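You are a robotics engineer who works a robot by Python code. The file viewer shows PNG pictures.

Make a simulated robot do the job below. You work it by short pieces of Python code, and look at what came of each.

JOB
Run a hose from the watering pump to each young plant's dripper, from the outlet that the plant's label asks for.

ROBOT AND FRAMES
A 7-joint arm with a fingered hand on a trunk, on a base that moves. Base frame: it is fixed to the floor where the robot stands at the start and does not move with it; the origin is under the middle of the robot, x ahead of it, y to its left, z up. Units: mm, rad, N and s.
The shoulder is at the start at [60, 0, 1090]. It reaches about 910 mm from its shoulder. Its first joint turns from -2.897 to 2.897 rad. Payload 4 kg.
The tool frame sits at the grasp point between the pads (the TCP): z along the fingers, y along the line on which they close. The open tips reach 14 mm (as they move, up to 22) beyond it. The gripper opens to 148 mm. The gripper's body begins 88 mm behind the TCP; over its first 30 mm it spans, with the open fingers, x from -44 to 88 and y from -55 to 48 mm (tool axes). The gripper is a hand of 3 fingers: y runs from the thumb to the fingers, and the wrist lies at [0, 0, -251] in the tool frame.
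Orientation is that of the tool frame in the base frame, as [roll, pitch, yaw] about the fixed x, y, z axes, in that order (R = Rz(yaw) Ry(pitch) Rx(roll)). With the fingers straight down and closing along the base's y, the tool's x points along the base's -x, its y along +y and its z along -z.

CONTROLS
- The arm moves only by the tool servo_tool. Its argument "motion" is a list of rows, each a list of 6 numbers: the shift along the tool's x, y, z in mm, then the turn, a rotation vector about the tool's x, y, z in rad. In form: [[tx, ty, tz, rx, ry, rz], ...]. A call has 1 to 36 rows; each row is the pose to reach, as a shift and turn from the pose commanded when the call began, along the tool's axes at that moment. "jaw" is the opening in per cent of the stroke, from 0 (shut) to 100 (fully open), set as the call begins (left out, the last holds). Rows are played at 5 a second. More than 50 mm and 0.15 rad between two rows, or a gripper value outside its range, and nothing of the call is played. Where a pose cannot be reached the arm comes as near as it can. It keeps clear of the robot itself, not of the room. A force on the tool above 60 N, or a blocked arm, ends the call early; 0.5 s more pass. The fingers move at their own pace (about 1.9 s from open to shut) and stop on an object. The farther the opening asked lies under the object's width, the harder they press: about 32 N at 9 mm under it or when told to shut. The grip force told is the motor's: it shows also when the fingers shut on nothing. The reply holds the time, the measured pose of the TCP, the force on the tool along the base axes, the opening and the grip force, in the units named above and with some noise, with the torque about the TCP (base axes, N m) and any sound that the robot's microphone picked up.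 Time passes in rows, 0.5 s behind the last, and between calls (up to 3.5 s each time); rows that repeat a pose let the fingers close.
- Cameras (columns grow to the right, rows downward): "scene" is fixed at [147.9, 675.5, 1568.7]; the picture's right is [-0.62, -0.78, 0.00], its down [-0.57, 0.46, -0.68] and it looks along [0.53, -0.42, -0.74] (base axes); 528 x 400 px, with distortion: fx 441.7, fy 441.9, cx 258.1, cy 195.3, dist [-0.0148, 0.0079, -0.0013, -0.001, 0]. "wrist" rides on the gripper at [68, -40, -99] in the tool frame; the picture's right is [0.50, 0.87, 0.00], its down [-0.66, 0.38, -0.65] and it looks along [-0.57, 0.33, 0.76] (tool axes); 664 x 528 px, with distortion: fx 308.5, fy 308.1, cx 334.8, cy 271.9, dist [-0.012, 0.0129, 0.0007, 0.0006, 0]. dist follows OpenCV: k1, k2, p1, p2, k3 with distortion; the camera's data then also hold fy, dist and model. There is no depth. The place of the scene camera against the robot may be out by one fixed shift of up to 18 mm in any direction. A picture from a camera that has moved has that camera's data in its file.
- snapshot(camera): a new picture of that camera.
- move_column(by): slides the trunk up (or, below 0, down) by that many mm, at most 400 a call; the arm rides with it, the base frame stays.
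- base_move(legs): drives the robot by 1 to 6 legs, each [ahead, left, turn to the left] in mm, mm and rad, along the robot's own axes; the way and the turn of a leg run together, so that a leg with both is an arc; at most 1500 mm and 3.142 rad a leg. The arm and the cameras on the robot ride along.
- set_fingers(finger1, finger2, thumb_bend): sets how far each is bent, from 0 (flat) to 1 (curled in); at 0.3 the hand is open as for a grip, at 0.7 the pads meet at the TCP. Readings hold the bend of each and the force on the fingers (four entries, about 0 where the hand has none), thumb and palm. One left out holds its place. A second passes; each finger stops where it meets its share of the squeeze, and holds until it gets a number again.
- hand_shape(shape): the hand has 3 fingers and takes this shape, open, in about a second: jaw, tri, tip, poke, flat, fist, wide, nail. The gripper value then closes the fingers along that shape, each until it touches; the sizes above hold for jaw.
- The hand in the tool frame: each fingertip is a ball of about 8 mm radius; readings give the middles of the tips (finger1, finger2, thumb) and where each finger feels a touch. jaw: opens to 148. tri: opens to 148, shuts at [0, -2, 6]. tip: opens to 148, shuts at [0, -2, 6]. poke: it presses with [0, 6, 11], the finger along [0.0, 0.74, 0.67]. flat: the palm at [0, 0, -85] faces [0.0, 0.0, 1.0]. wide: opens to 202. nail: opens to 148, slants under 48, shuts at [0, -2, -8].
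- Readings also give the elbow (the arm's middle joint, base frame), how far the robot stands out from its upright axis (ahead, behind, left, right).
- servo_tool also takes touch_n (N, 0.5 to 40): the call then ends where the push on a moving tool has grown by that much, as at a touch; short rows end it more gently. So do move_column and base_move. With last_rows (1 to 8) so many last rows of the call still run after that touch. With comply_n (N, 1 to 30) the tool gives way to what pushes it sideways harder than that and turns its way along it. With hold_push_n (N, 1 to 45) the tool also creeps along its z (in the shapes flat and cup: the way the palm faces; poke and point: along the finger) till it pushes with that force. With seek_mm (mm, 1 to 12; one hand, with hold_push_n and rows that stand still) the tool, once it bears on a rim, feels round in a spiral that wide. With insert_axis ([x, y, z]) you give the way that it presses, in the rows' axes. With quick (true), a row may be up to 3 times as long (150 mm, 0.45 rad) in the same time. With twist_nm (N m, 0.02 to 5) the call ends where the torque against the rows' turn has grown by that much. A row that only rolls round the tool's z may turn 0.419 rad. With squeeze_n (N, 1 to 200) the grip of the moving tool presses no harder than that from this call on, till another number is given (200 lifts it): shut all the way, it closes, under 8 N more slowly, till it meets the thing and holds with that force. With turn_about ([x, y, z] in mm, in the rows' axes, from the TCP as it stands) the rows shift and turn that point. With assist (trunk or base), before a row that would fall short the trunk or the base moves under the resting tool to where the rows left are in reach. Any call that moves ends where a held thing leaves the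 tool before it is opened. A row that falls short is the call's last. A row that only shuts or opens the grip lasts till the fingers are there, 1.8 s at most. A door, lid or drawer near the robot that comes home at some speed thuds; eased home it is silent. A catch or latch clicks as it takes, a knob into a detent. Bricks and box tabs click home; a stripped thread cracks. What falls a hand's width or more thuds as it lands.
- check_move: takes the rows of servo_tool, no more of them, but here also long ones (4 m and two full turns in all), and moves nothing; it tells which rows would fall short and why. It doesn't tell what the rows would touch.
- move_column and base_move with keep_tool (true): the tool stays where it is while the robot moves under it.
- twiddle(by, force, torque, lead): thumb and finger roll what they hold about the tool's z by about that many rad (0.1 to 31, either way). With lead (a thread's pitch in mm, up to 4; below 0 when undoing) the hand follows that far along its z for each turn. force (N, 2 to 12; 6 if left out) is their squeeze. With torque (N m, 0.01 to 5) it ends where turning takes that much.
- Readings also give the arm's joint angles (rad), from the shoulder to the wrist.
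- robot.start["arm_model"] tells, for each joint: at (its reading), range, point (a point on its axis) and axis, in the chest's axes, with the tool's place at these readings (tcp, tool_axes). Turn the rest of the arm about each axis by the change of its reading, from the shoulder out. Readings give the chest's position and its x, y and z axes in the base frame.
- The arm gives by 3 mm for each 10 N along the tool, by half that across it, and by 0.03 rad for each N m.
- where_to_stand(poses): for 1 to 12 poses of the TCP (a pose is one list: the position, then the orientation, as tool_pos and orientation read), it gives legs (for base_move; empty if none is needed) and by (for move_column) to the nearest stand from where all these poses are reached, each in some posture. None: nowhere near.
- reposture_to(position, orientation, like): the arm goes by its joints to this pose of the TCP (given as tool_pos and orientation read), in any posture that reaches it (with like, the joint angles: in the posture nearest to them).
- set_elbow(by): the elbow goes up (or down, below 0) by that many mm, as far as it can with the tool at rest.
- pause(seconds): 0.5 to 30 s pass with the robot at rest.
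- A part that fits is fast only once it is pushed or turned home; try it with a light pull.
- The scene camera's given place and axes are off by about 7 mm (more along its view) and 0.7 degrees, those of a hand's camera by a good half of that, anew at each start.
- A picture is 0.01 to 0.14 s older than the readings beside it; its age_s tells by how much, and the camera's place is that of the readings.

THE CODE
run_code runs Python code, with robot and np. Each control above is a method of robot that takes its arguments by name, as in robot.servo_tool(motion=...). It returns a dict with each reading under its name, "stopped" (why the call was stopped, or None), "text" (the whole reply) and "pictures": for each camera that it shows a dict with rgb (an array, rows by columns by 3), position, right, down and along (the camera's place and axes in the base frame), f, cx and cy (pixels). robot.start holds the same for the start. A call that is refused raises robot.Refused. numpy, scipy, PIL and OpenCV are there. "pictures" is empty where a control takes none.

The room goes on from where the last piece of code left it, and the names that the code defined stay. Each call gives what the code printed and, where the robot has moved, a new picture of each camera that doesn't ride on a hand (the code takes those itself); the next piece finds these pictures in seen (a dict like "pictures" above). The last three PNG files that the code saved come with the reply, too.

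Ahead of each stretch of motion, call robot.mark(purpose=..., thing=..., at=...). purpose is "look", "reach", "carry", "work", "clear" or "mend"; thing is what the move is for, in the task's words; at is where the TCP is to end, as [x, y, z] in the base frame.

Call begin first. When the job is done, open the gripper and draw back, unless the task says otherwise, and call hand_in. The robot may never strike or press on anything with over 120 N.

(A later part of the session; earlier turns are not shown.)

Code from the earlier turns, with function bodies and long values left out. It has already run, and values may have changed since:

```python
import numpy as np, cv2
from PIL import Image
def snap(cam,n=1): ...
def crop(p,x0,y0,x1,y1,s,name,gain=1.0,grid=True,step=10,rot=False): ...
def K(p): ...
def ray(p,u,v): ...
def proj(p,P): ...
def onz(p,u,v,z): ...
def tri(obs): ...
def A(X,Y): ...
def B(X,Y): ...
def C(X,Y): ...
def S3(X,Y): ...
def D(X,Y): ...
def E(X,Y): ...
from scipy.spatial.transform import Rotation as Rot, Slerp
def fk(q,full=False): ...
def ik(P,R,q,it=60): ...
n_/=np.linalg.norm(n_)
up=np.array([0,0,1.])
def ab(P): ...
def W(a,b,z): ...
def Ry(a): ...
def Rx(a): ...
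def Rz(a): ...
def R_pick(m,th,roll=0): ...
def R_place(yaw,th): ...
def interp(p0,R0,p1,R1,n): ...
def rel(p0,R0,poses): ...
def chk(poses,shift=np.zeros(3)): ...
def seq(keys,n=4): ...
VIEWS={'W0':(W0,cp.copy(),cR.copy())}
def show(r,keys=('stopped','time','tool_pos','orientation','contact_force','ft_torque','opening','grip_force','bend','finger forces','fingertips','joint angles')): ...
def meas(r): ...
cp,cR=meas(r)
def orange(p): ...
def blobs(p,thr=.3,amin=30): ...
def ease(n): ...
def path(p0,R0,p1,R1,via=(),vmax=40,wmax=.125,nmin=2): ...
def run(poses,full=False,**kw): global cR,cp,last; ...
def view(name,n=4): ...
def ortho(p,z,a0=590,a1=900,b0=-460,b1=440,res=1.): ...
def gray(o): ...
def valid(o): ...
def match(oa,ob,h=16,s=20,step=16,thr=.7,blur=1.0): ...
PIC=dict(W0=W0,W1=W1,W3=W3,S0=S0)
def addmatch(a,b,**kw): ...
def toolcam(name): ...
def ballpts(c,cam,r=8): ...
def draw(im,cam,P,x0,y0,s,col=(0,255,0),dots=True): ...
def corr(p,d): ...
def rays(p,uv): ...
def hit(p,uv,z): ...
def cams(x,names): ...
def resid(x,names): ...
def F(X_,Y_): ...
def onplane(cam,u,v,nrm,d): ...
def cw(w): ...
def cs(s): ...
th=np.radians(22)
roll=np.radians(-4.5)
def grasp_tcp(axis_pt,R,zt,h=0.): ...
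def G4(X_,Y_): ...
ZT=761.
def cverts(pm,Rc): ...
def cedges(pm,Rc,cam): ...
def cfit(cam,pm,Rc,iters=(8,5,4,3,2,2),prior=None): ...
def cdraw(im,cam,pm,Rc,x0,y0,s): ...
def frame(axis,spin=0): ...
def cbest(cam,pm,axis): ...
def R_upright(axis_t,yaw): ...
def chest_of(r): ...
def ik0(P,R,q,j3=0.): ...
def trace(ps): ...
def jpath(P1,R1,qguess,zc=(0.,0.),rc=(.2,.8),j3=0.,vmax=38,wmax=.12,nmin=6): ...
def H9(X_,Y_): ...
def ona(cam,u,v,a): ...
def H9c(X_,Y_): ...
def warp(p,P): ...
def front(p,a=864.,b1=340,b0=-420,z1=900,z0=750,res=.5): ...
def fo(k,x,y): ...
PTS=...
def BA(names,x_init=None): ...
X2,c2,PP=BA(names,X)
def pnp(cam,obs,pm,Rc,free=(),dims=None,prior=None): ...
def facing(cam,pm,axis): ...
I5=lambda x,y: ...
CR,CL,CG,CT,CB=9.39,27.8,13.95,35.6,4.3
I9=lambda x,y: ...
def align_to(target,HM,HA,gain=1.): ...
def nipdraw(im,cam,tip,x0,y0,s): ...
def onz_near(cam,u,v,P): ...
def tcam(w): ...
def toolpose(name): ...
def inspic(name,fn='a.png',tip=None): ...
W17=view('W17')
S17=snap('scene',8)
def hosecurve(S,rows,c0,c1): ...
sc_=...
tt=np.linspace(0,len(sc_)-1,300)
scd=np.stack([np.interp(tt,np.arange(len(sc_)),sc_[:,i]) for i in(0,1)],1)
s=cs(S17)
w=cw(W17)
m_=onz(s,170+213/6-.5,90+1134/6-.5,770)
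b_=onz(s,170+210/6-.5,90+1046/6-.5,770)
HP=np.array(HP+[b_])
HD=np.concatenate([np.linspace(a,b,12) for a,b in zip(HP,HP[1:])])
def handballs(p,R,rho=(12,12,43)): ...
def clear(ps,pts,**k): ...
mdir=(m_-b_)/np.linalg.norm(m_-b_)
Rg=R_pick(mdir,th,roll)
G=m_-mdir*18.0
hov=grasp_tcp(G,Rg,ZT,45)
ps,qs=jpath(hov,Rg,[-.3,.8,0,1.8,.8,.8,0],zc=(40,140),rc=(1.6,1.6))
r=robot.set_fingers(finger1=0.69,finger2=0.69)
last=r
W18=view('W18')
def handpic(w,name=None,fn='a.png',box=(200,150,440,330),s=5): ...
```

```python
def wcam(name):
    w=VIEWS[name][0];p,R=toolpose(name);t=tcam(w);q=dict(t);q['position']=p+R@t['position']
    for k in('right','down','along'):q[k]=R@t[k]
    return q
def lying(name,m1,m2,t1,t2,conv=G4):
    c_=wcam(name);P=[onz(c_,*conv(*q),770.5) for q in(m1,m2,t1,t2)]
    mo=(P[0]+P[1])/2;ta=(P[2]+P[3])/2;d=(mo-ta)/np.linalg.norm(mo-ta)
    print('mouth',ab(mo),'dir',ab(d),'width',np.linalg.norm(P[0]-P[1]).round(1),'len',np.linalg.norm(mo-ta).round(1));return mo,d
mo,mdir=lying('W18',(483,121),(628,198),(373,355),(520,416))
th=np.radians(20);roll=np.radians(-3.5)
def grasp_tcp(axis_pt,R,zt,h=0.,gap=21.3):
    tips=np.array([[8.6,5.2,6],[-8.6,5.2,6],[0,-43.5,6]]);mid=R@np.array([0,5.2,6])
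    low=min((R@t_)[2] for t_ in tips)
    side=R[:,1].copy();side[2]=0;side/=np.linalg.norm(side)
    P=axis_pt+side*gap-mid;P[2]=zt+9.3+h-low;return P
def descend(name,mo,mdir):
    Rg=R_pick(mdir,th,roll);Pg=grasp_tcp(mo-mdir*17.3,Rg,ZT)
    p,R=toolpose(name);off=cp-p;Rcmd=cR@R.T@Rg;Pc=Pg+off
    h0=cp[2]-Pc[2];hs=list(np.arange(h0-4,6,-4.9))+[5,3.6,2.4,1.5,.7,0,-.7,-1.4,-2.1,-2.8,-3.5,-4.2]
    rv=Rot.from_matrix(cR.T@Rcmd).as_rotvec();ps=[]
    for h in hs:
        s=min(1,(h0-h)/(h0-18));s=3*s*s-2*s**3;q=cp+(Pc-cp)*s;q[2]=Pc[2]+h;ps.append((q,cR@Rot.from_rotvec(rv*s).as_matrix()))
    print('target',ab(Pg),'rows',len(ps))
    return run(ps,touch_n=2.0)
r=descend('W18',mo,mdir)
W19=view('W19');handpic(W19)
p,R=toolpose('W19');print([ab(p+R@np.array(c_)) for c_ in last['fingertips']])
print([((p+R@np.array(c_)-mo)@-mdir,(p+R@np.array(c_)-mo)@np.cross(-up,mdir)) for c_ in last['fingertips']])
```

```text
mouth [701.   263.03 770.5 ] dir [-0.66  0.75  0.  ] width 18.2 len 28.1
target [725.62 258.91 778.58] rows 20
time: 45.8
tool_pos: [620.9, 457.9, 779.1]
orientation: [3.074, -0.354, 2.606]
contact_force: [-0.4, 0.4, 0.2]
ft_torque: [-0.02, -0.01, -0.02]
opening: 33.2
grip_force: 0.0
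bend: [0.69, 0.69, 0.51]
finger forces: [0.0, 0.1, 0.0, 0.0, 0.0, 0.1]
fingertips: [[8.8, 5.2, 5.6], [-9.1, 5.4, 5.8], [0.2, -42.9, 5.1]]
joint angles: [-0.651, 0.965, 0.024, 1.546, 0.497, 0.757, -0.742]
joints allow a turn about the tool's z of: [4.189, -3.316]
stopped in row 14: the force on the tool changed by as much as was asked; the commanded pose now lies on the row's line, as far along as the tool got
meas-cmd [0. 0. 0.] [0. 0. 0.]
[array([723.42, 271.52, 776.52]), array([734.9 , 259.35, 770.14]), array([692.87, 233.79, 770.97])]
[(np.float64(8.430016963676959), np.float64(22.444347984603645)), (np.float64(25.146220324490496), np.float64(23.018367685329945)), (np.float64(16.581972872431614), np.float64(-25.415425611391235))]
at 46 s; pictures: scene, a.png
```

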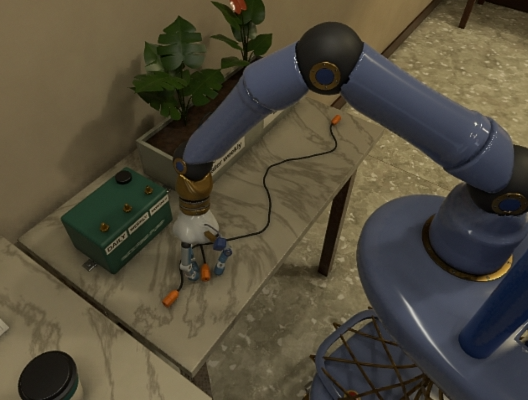

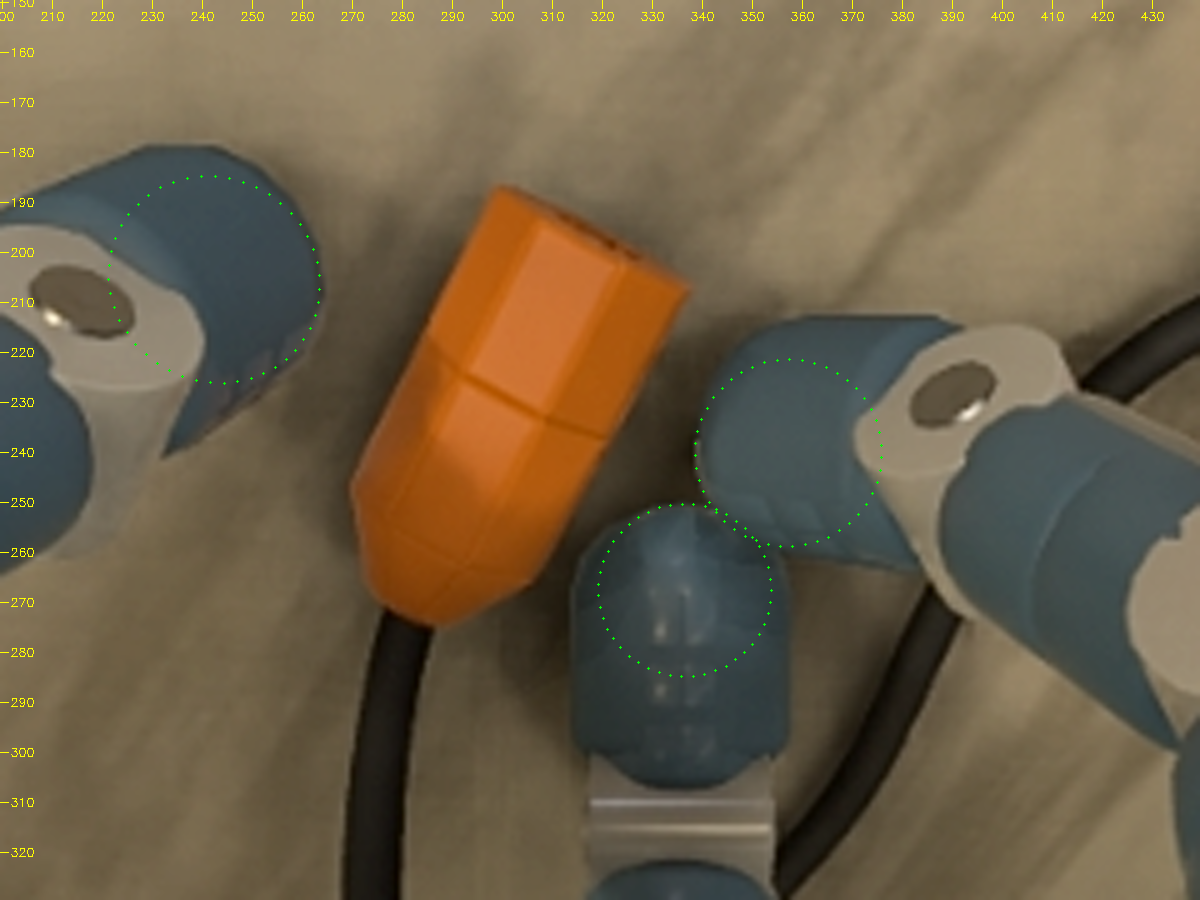

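```python
r=robot.set_fingers(finger1=0.697,finger2=0.697,thumb_bend=0.80);last=r;show(r,None)
W20=view('W20');handpic(W20)
```

```text
time: 47.1
tool_pos: [622.9, 457.0, 780.7]
orientation: [3.074, -0.354, 2.605]
contact_force: [0.6, -0.4, 5.8]
mean force: [-0.3, -1.0, 2.89]
ft_torque: [0.0, 0.1, -0.01]
opening: 14.6
grip_force: 25.1
shape: fingers
bend: [0.67, 0.67, 0.67]
finger forces: [12.1, 12.3, 0.0, 0.0, 26.0, 0.1]
fingertips: [[9.2, 8.1, 7.9], [-8.4, 9.1, 6.4], [0.5, -19.1, 9.9]]
touch: [[10.3, 4.1, 14.2], [-8.1, 3.4, 8.1], [-0.4, -14.4, 10.3]]
joint angles: [-0.648, 0.963, 0.023, 1.545, 0.496, 0.764, -0.742]
elbow: [516.2, 257.6, 1257.5]
trunk travel left (down, up): [-526.0, 64.0]
robot x, y, heading: [222.2, 75.2, 0.001]
stands out: [522.0, 354.0, 421.0, 311.0]
chest position: [220.5, 77.3, 1089.6]
chest axes: [[1.0, 0.0015, 0.0001], [-0.0015, 1.0, 0.0001], [-0.0001, -0.0001, 1.0]]
at 47 s; pictures: scene, a.png
```

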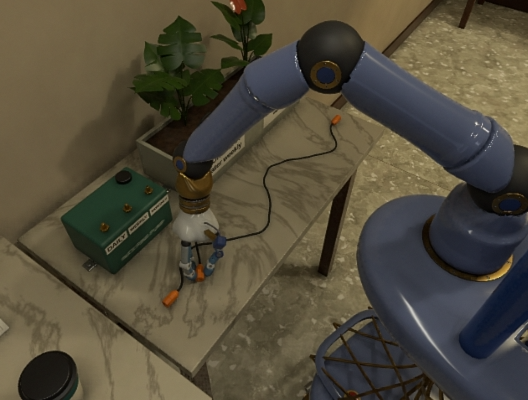

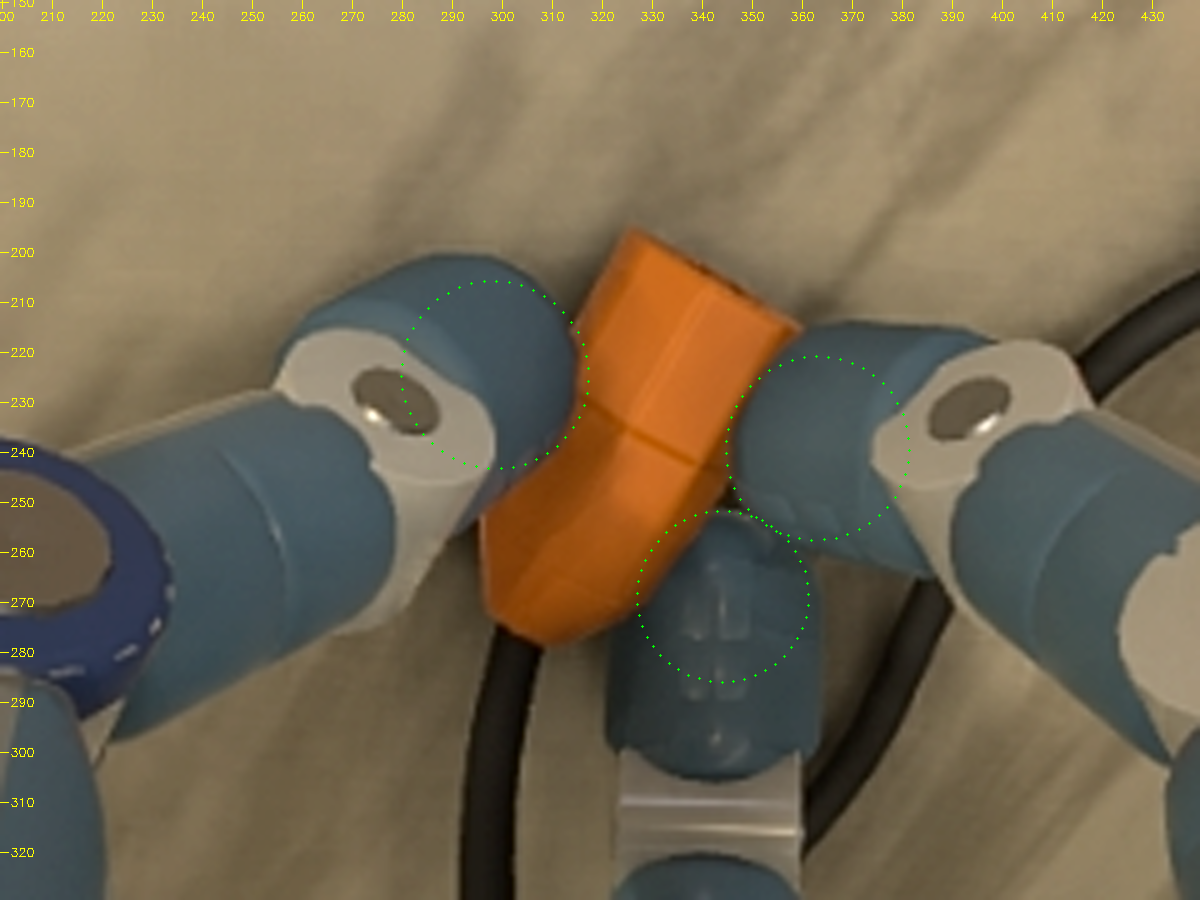

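```python
t=tcam(W20)
HM2,HRc2,k,e_=cfit(t,np.array([13.5,-5.5,16.5]),frame(np.array([-.93,-.04,-.36]),0),iters=(8,5,3,2))
res=[cfit(t,np.array([13.5,-5.5,16.5]),frame(np.array([-.93,-.04,-.36]),s_),iters=(6,4,3,2)) for s_ in np.radians([0,11,22,33])]
for o in res:print(o[0],o[1][:,2],o[2],o[3])
HA=np.mean([o[1][:,2] for o in res],0)*.5+np.array([-.925,.02,-.38])*.5;HA/=np.linalg.norm(HA);HM=np.array([14,-5.8,18.])
NIP=W(890.6,270.8,890.5)
R1=R_upright(HA,np.radians(14));P1=NIP+up*24-Rz(.24)@n_*16-R1@HM
ps,qs=jpath(P1,R1,[-.5,.8,0,2.,-.2,-.8,-1.3],zc=(120,20),rc=(-.05,.6))
for (p,R),q in zip(ps,qs):print(ab(p).round(),ab(R[:,2]),q)
def box_clear(ps,lo,hi,**k):
    o=[]
    for p,R in ps:
        c_,r_=handballs(p,R,**k);c_=np.array([ab(q) for q in c_]);d=np.maximum(np.maximum(np.array(lo)-c_,c_-np.array(hi)),0)
        o.append(int((np.linalg.norm(d,axis=1)-r_).min()))
    return o
PUMP=([866,176,700],[995,366,871]);PLANTER=([866,-392,700],[1045,107,872])
print(box_clear(ps,*PUMP,rho=(12,12,20)))
ck=robot.check_move(motion=rel(cp,cR,ps))['text'];print(ck)
```

```text
[14.98 -5.1  16.29] [-0.92 -0.04 -0.39] 60 0.25197976291627944
[14.96 -5.12 16.3 ] [-0.92 -0.04 -0.4 ] 60 0.27598153267230785
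[15.   -5.11 16.24] [-0.92 -0.04 -0.4 ] 60 0.23499208142901162
[14.97 -5.1  16.31] [-0.92 -0.04 -0.4 ] 60 0.2302552464844104
[727. 259. 789.] [-0.15  0.3  -0.94] [-0.66  0.92  0.02  1.59  0.49  0.72 -0.77]
[728. 257. 801.] [-0.1   0.29 -0.95] [-0.67  0.87  0.02  1.65  0.49  0.66 -0.8 ]
[730. 255. 815.] [-0.04  0.29 -0.96] [-0.68  0.81  0.02  1.71  0.49  0.6  -0.85]
[734. 253. 829.] [ 0.03  0.28 -0.96] [-0.68  0.75  0.02  1.77  0.48  0.53 -0.89]
[739. 251. 844.] [ 0.11  0.28 -0.95] [-0.69  0.69  0.02  1.83  0.48  0.45 -0.94]
[745. 249. 859.] [ 0.19  0.27 -0.94] [-0.71  0.64  0.02  1.88  0.48  0.36 -1.  ]
[753. 247. 873.] [ 0.27  0.27 -0.92] [-0.72  0.6   0.02  1.93  0.47  0.27 -1.06]
[762. 246. 886.] [ 0.35  0.27 -0.9 ] [-0.73  0.56  0.01  1.97  0.47  0.18 -1.12]
[772. 245. 899.] [ 0.43  0.26 -0.86] [-0.74  0.54  0.01  2.01  0.46  0.08 -1.18]
[782. 245. 909.] [ 0.51  0.26 -0.82] [-0.76  0.52  0.01  2.03  0.46 -0.02 -1.25]
[793. 245. 918.] [ 0.58  0.25 -0.78] [-0.77  0.52  0.01  2.05  0.45 -0.11 -1.31]
[804. 247. 926.] [ 0.64  0.25 -0.73] [-0.78  0.52  0.01  2.06  0.45 -0.21 -1.37]
[814. 249. 931.] [ 0.69  0.24 -0.68] [-0.79  0.54  0.01  2.07  0.44 -0.3  -1.43]
[824. 251. 935.] [ 0.74  0.24 -0.63] [-0.8   0.56  0.01  2.07  0.44 -0.39 -1.49]
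[834. 254. 937.] [ 0.78  0.23 -0.58] [-0.82  0.58  0.    2.06  0.43 -0.48 -1.55]
[842. 257. 938.] [ 0.81  0.23 -0.53] [-0.83  0.62  0.    2.05  0.43 -0.56 -1.6 ]
[849. 261. 938.] [ 0.84  0.23 -0.49] [-0.84  0.65  0.    2.04  0.43 -0.63 -1.65]
[855. 264. 937.] [ 0.86  0.22 -0.45] [-0.84  0.68  0.    2.03  0.42 -0.7  -1.69]
[859. 267. 936.] [ 0.88  0.22 -0.42] [-0.85  0.71  0.    2.02  0.42 -0.75 -1.73]
[863. 270. 934.] [ 0.89  0.22 -0.39] [-0.86  0.73 -0.    2.01  0.42 -0.8  -1.75]
[75, 81, 82, 80, 79, 81, 80, 78, 75, 71, 68, 63, 58, 55, 53, 52, 48, 46, 42, 39]
every row is in reach
fingertips at the last pose, as now bent (base frame): [[748.0, 514.0, 923.0], [752.0, 518.0, 939.0], [767.0, 493.0, 931.0]]
at 47 s; pictures: scene
```

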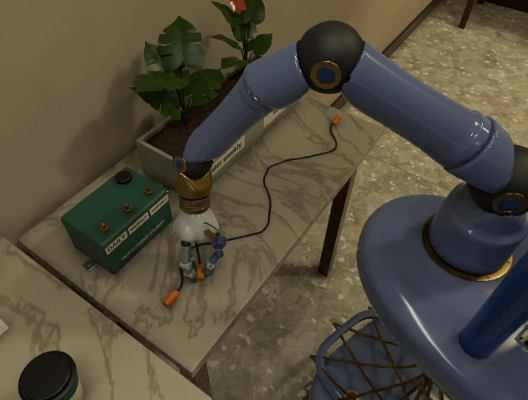

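```python
robot.mark(purpose='carry',thing='short hose connector to the WEEKLY outlet',at=list(map(float,NIP-up*11-R1@HM)))
r=run(ps)
W21=view('W21');S21=snap('scene',6)
crop(W21,0,0,664,528,2,'a.png',1.3,step=50);crop(S21,60,90,260,310,5,'b.png',1.4,step=20)
crop(W21,280,110,400,290,7,'c.png',1.3)
```

```text
time: 51.6
tool_pos: [749.5, 506.4, 933.3]
orientation: [-3.11, 1.173, -2.572]
contact_force: [0.0, -0.7, 0.1]
ft_torque: [0.0, 0.03, -0.01]
opening: 14.6
grip_force: 23.2
bend: [0.67, 0.69, 0.67]
finger forces: [10.9, 12.0, 0.0, 0.1, 23.2, 0.1]
fingertips: [[10.4, 6.4, 6.3], [-6.9, 7.7, 6.4], [0.0, -21.1, 10.6]]
touch: [[10.3, 2.7, 15.0], [-7.4, 1.1, 5.8], [0.3, -15.7, 10.2]]
joint angles: [-1.169, 0.78, -0.379, 2.009, 0.335, -0.721, -1.449]
joints allow a turn about the tool's z of: [6.283, -3.84]
meas-cmd [ 0.53  0.08 -1.03] [-0.03 -0.11  0.03]
at 52 s; pictures: scene, a.png, b.png, c.png
```

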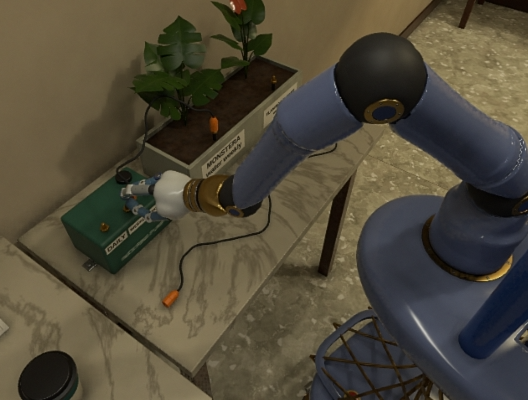

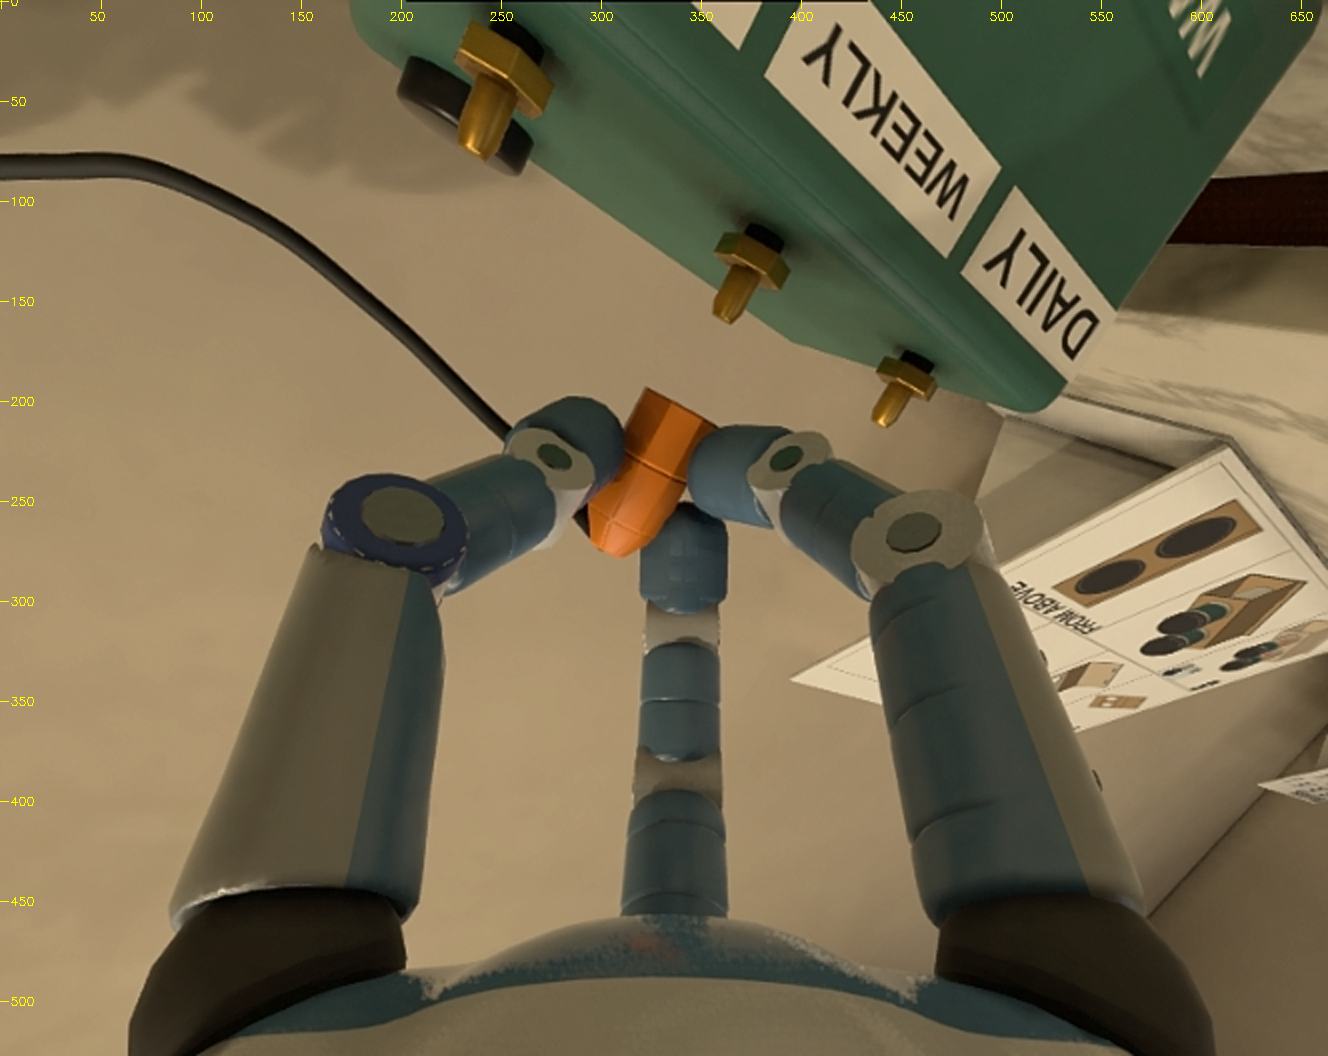

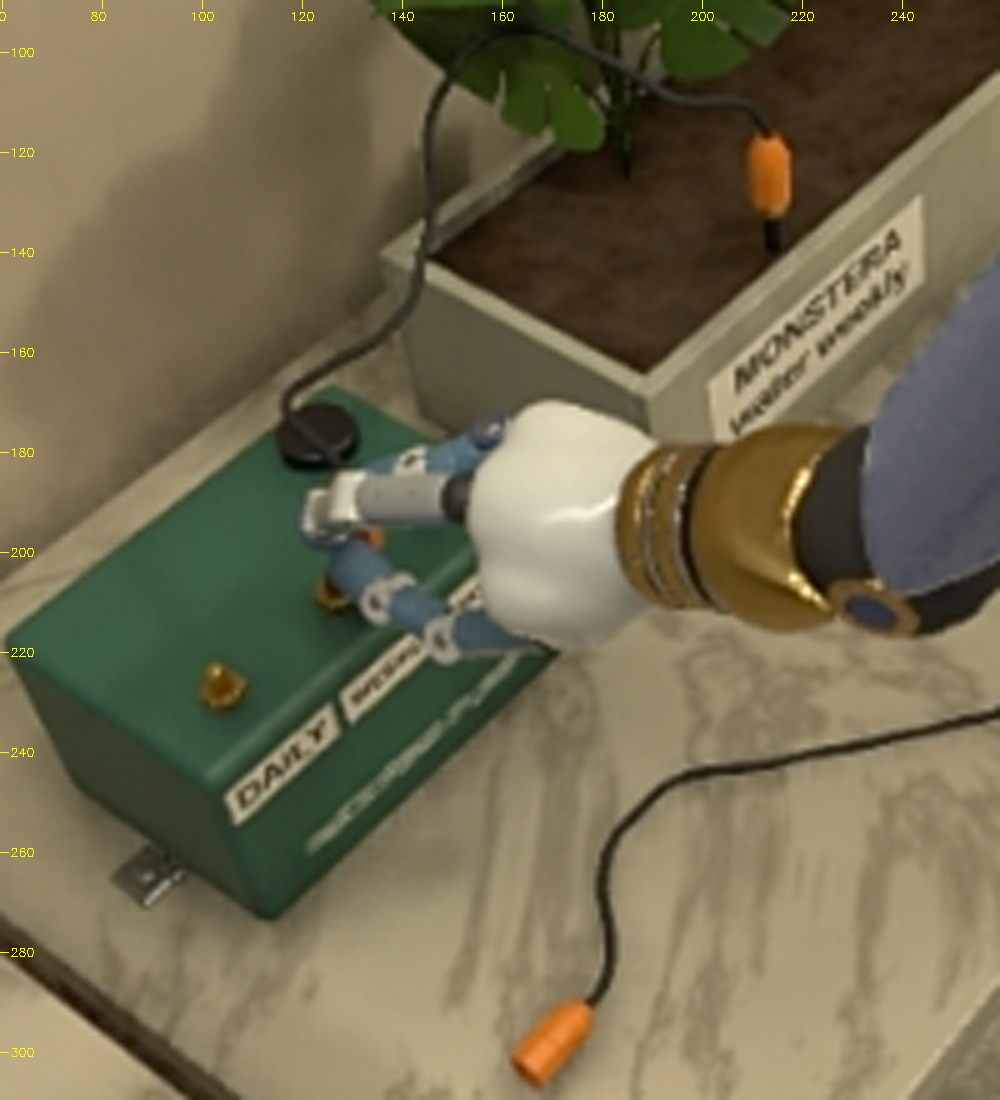

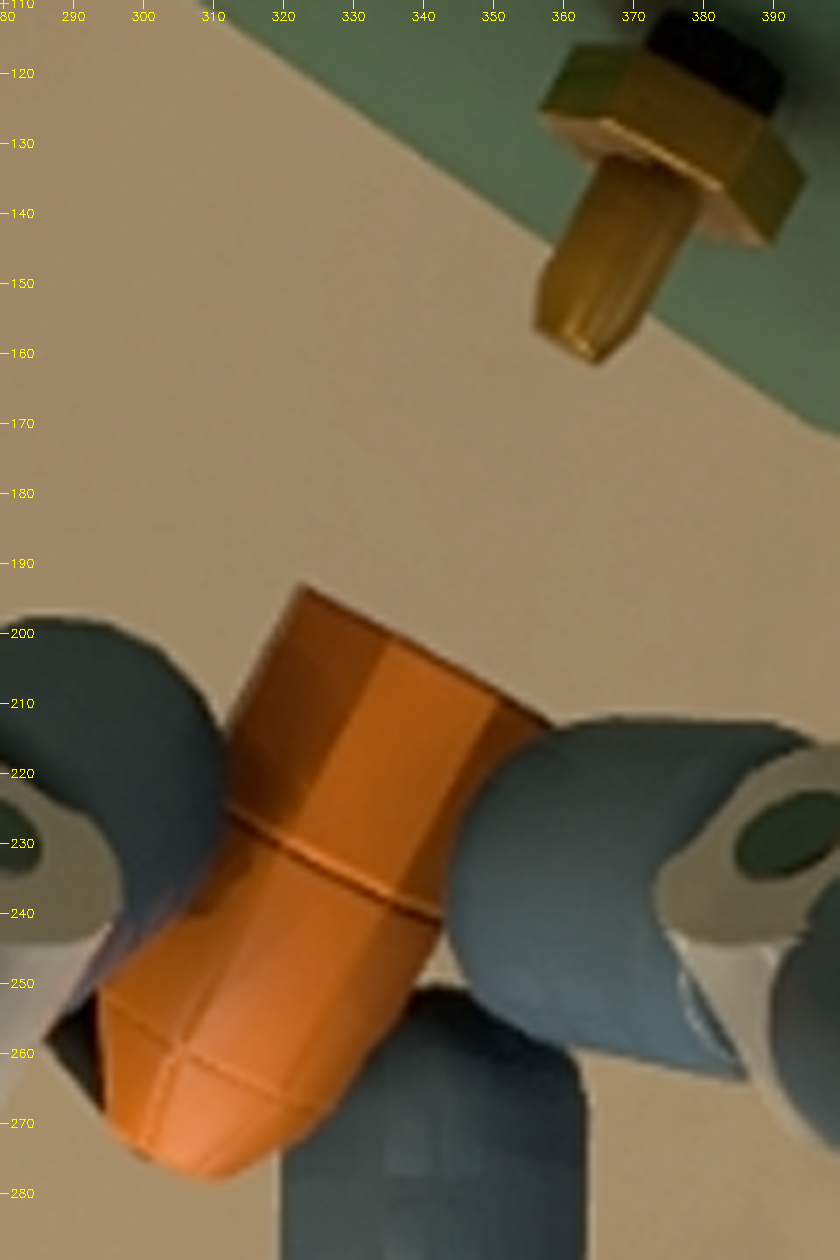

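```python
def curve3(wc,wpts,s,spts):
    spts=np.array(spts,float);tt=np.linspace(0,len(spts)-1,400);scd=np.stack([np.interp(tt,np.arange(len(spts)),spts[:,i]) for i in(0,1)],1);out=[]
    for u,v in wpts:
        o=[tri([(wc,u,v),(s,*q)]) for q in scd];i=np.argmin([e[0] for _,e in o]);out.append(o[i][0]);print(ab(o[i][0]).round(),o[i][1],scd[i].round())
    return np.array(out)
sp=np.array([(340,470),(290,420),(293,395),(350,362),(405,315),(430,240),(428,140),(450,75),(510,33),(570,45),(670,98),(745,105)])/5+[59.5,89.5]
_=curve3(wcam('W21'),[(288,259),(253,218),(200,162),(150,122),(70,83),(2,83)],cs(S21),sp)
J=lambda x,y:(280+x/7-.5,110+y/7-.5)
t=tcam(W21)
o21=[(0,3,*J(300,586)),(0,2,*J(392,638)),(0,1,*J(498,698)),(1,2,*J(280,843)),(1,1,*J(385,900)),(2,3,*J(97,990)),(2,2,*J(182,1048)),(2,1,*J(283,1103))]
pm,Rc,_,e_=pnp(t,o21,HM,facing(t,HM,HA));print(pm,Rc[:,2],e_)
pm2,Rc2,k,e_=cfit(t,pm,Rc,iters=(2,2));print(pm2,Rc2[:,2],k,e_)
for c_ in last['fingertips']:
    d=np.array(c_)-pm;s=d@Rc[:,2];print(s,np.linalg.norm(d-s*Rc[:,2]),d-s*Rc[:,2])
p,R=toolpose('W21');print('mouth',ab(p+R@pm),ab(R@Rc[:,2]),ab(p+R@pm2),ab(R@Rc2[:,2]),'back',ab(p+R@(pm+Rc[:,2]*CT)))
im=crop(W21,280,185,380,290,9,None,1.4);im2=im.copy();cdraw(im2,t,pm,Rc,280,185,9);Image.fromarray(np.hstack([im,im2])).save('b.png')
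crop(W21,345,100,480,220,9,'a.png',1.4);crop(W21,215,0,295,90,10,'c.png',1.4)
```

```text
[881. 259. 947.] [0.1, 0.1] [128. 184.]
[922. 248. 944.] [0.1, 0.1] [118. 173.]
[939. 215. 931.] [0.1, 0.1] [125. 165.]
[944. 188. 924.] [0.1, 0.1] [133. 159.]
[951. 156. 925.] [0.1, 0.1] [142. 149.]
[957. 135. 939.] [0.0, 0.0] [145. 138.]
[14.63 -7.22 18.36] [-0.91 -0.01 -0.4 ] 0.4208075125692167
[15.93 -7.04 15.82] [-0.92 -0.02 -0.4 ] 63 0.1978443532051363
8.625780346532219 16.56320507536791 [ 3.66 13.7  -8.56]
24.393339424885117 15.29382805641871 [ 0.78 15.13 -2.08]
16.631308518895366 13.785891450842705 [  0.58 -13.74  -1.02]
mouth [875.42 265.35 913.09] [-0.02 -0.    1.  ] [872.63 264.82 912.87] [-0.01 -0.01  1.  ] back [874.72 265.3  948.69]
at 52 s; pictures: b.png, a.png, c.png
```

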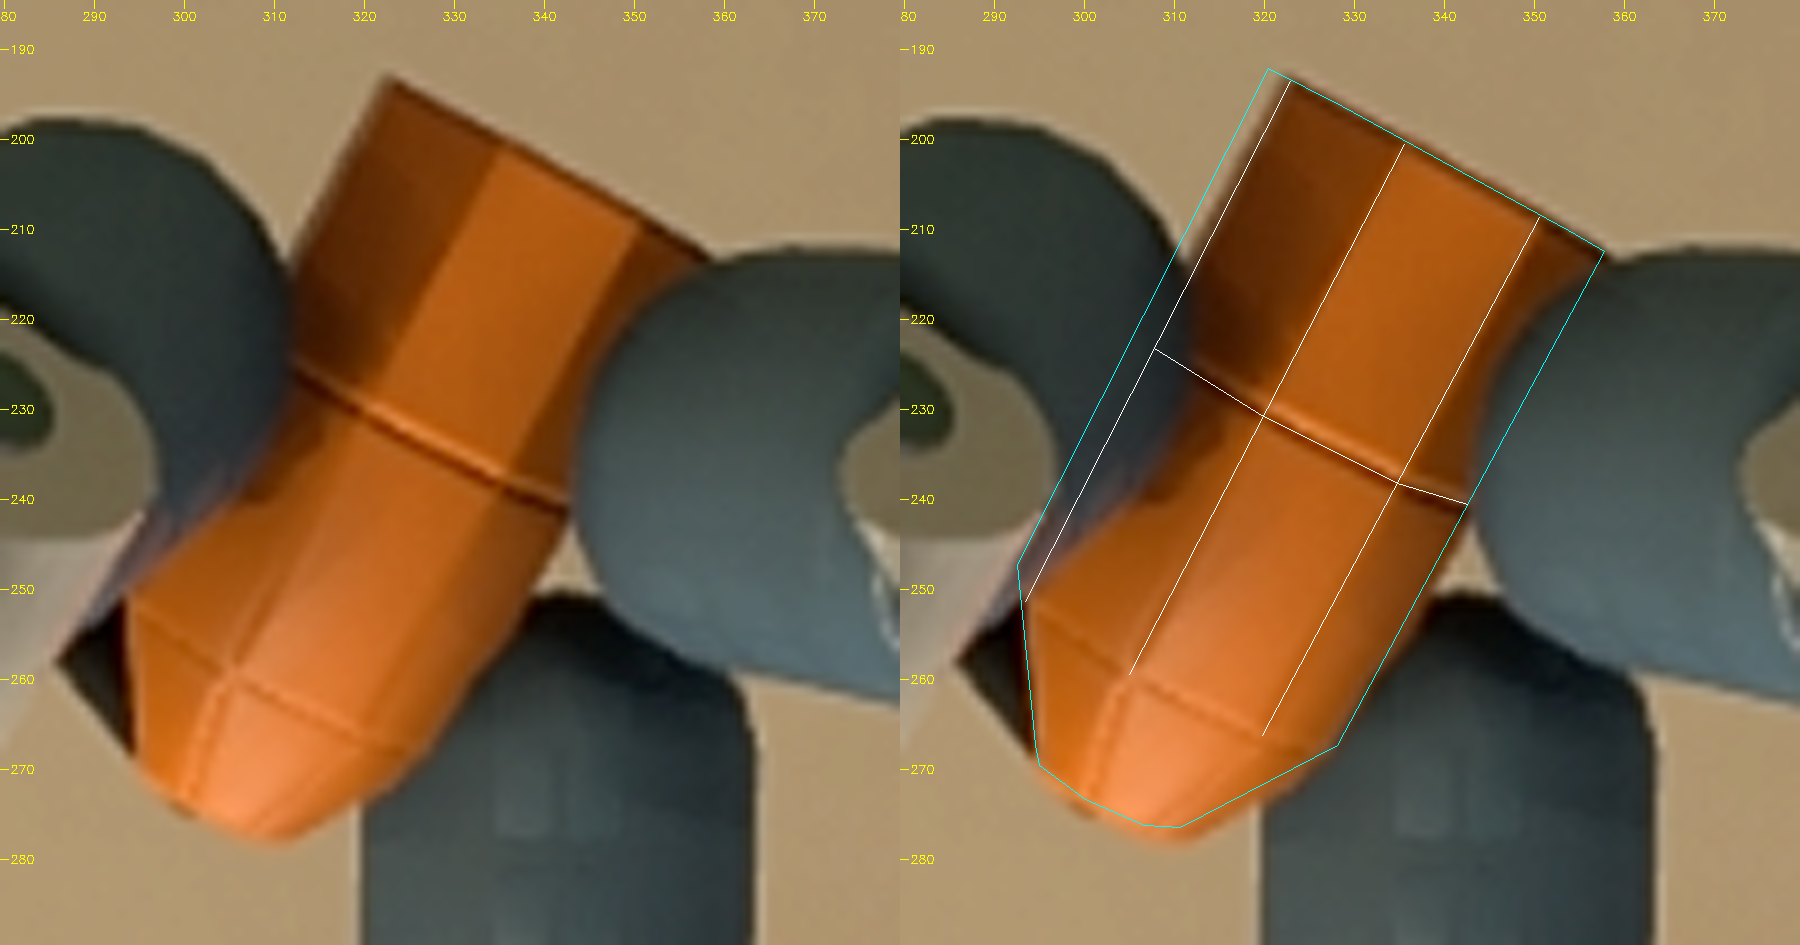

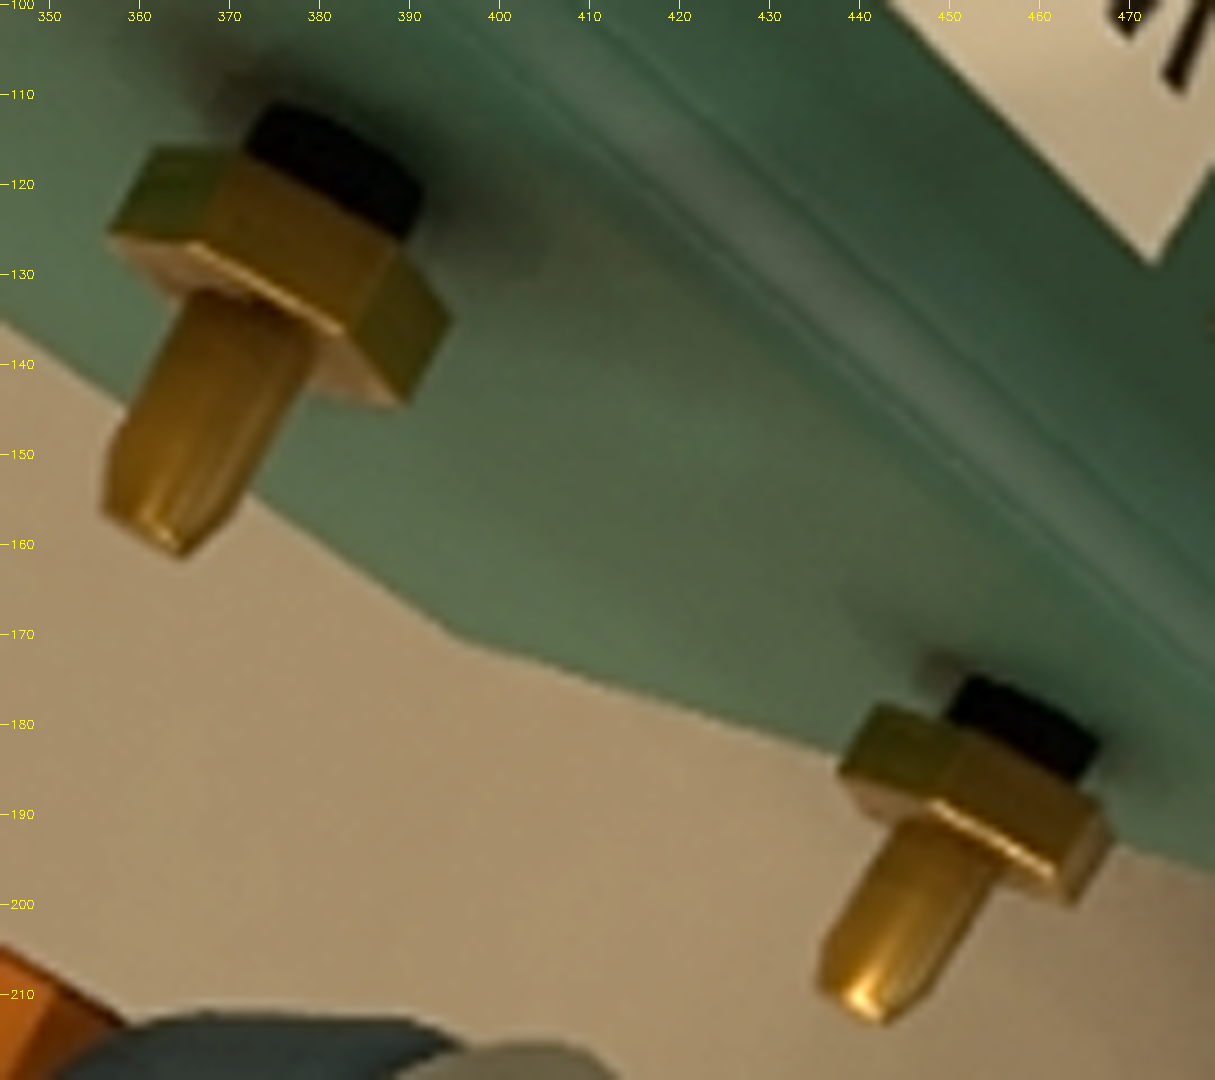

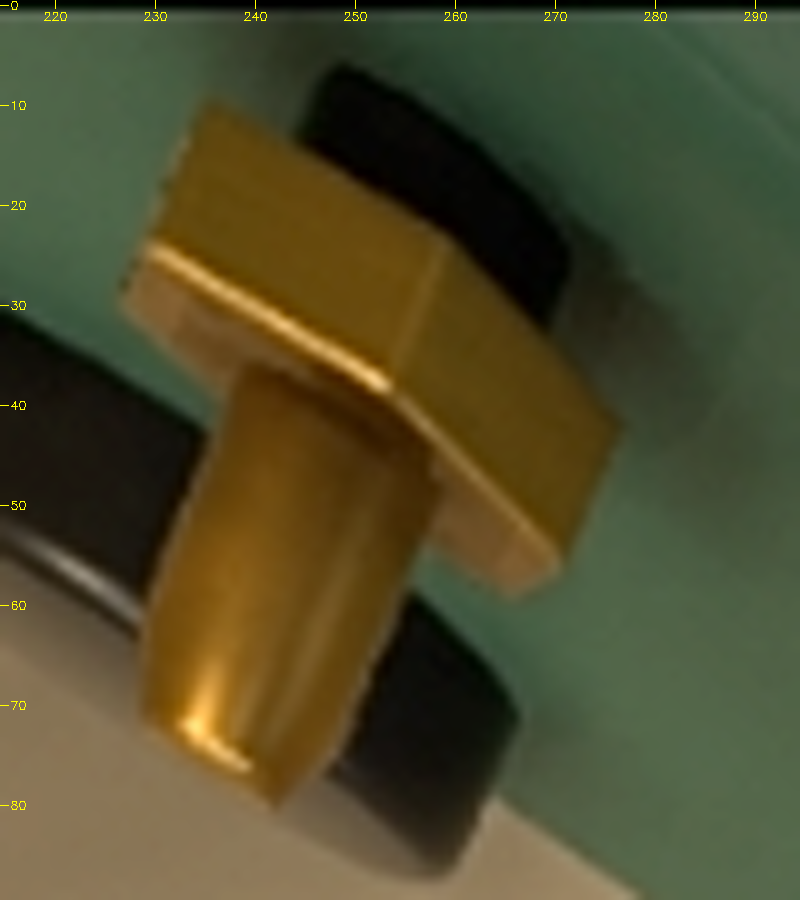

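```python
Ka=lambda x,y:(345+x/9-.5,100+y/9-.5)
PIC['W21']=W21
PTS['weekly_hex'].append(('W21',*Ka(280,277.5)));PTS['monthly_hex'].append(('W21',251.7,35.1))
PTS['weekly_tip']=[('S0',*A(611,434)),('W9',*H9c(570,635)),('W21',*Ka(143,533))]
PTS['daily_hex']=[('S0',*A(436,624)),('W21',*Ka(976,804))]
PTS['daily_tip']=[('S0',*A(426,588)),('W21',*Ka(853,1000))]
PTS['flam_hex']=[('S0',*B(587,215)),('W0',*C(238,611)),('W1',223.2,285.7)]
names=['W0','W1','W3','W4','W9','W21']
X3,c3,PP=BA(names,X2)
c_=wcam('W21')
for k,xy in dict(tip=(143,533),hextop=(255.5,320),l=(108,235),r=(403,405)).items():print(k,ona(c_,*Ka(*xy),ab(PP['weekly_hex'])[0]))
print('hex widths',np.linalg.norm(onz_near(c_,*Ka(108,235),PP['weekly_hex'])-onz_near(c_,*Ka(403,405),PP['weekly_hex'])),
 np.linalg.norm(onz_near(wcam('W9'),*H9(242,375),PP['mon_hex'])-onz_near(wcam('W9'),*H9(650,560),PP['mon_hex'])))
```

```text
wrist [-0.09  1.28 -5.33] [ 0.02 -0.13 -0.36] [0.41 0.64 0.48]
scene [-3.43 -6.57 -3.46] [-0.74  0.43 -0.71]
table 761.0816820427568
['W0', 'W1', 'W3', 'W4', 'W9', 'W21']
[[ 0.81  1.2   1.34 -0.05  0.03 -0.1 ]
 [-0.51  0.2  -0.07  0.   -0.02 -0.02]
 [ 0.18  0.35  0.35 -0.   -0.04  0.1 ]
 [-0.07  0.07 -0.23 -0.   -0.01 -0.02]
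 [ 0.55 -0.03 -0.19  0.    0.05  0.02]
 [-0.3  -0.29 -0.04  0.02 -0.03 -0.01]]
M_TL [866.18  67.65 851.05] [0.81 0.97 0.61] [0.3, 0.1, 0.1, 0.2]
M_BL [866.36  67.85 791.21] [1.1  0.99 1.16] [0.1, 0.1, 0.1]
M_BR [ 865.85 -102.98  791.17] [1.31 0.86 1.41] [0.2, 0.2, 0.1]
F_TL [ 867.02 -191.98  851.05] [1.53 0.79 1.44] [0.1, 0.2, 0.3]
F_BR [ 865.95 -360.83  792.56] [1.91 0.96 1.81] [0.3, 0.3, 0.1]
P_TL [866.68 107.16 872.2 ] [0.78 1.   0.56] [0.4, 0.1, 0.1, 0.5]
Mo_TR [865.63 182.01 858.4 ] [0.78 1.01 0.58] [0.2, 0.3, 0.1, 0.2]
mon_hex [892.9  -17.4  888.69] [1.05 0.77 0.58] [0.4, 0.1, 0.5, 0.1]
mon_tip [893.24 -17.31 902.67] [1.11 0.82 0.56] [0.1, 0.4, 0.4, 0.1]
monthly_hex [890.45 209.95 876.83] [0.83 0.63 0.53] [0.3, 0.0, 0.3, 0.0]
weekly_hex [890.15 271.88 877.06] [0.89 0.93 0.57] [0.2, 0.2, 0.6, 0.1]
rim_in [876.29  96.44 872.79] [0.8  1.04 0.56] [0.6, 0.1, 0.7, 0.4]
cap [964.39 211.54 878.96] [1.07 1.39 0.71] [0.4, 0.2, 1.0]
weekly_tip [890.59 271.98 891.31] [0.91 0.97 0.57] [0.4, 0.2, 0.1]
daily_hex [890.35 333.88 876.91] [0.95 1.2  0.67] [0.3, 0.1]
daily_tip [889.72 333.14 891.08] [0.94 1.18 0.68] [0.2, 0.1]
flam_hex [ 894.23 -276.92  888.57] [1.82 0.77 1.53] [0.2, 0.4, 0.2]
tip [890.15 272.46 891.06]
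hextop [890.15 272.41 879.25]
l [890.15 262.85 880.18]
r [890.15 282.69 878.25]
hex widths 17.458670550657295 17.33499293892496
at 52 s; pictures: none, as the robot has not moved
```

```python
HM,HRc=pm.copy(),Rc.copy();HA=Rc[:,2]+Rc2[:,2];HA/=np.linalg.norm(HA)
NIP=W(890.3,272.4,891.0)
def align_to(name,target,HM,HA,gain=1.):
    mp,mR=toolpose(name);a=mR@HA;dR=Rot.from_rotvec(np.cross(a,up)*gain).as_matrix()
    return cp+(target-dR@mR@HM-mp),dR@cR
def glide(P1,R1,via):
    rv=Rot.from_matrix(cR.T@R1).as_rotvec();c1=cp+(P1-cp)*via
    return [((1-s)**2*cp+2*s*(1-s)*c1+s*s*P1,cR@Rot.from_rotvec(rv*s).as_matrix()) for s in(.18,.42,.65,.82,.93,.98,1.)]
P1,R1=align_to('W21',NIP+up*4.5,HM,HA)
r=run(glide(P1,R1,np.array([.9,.9,.3])))
W22=view('W22')
def inspic(name,fn='a.png',tip=None):
    w=VIEWS[name][0];t=tcam(w)
    im=crop(w,280,135,400,290,7,None,1.4);im2=im.copy();cdraw(im2,t,HM,HRc,280,135,7);draw(im2,t,np.array([HM,HM-HA*25]),280,135,7,(255,0,255),False)
    nipdraw(im2,wcam(name),NIP if tip is None else tip,280,135,7);Image.fromarray(np.hstack([im,im2])).save(fn)
    p,R=toolpose(name);print('mouth',ab(p+R@HM),'axis',ab(R@HA),'nipple',ab(NIP))
inspic('W22')
```

```text
time: 53.3
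tool_pos: [762.1, 518.2, 917.4]
orientation: [-3.096, 1.157, -2.562]
contact_force: [-0.3, -0.3, -0.5]
ft_torque: [0.02, 0.01, -0.03]
opening: 14.6
grip_force: 23.0
bend: [0.67, 0.69, 0.67]
finger forces: [10.9, 12.1, 0.0, 0.1, 23.1, 0.1]
fingertips: [[10.4, 6.4, 6.3], [-7.0, 6.7, 6.0], [0.0, -21.1, 10.6]]
touch: [[10.4, 1.7, 14.4], [-6.0, 2.2, 5.9], [0.2, -15.8, 9.7]]
joint angles: [-1.155, 0.84, -0.374, 1.93, 0.342, -0.682, -1.45]
joints allow a turn about the tool's z of: [6.283, -3.84]
meas-cmd [0.61 0.64 0.49] [-0.2  -0.31 -0.13]
mouth [891.54 272.72 896.64] axis [-0.  0.  1.] nipple [890.3 272.4 891. ]
at 53 s; pictures: scene, a.png
```

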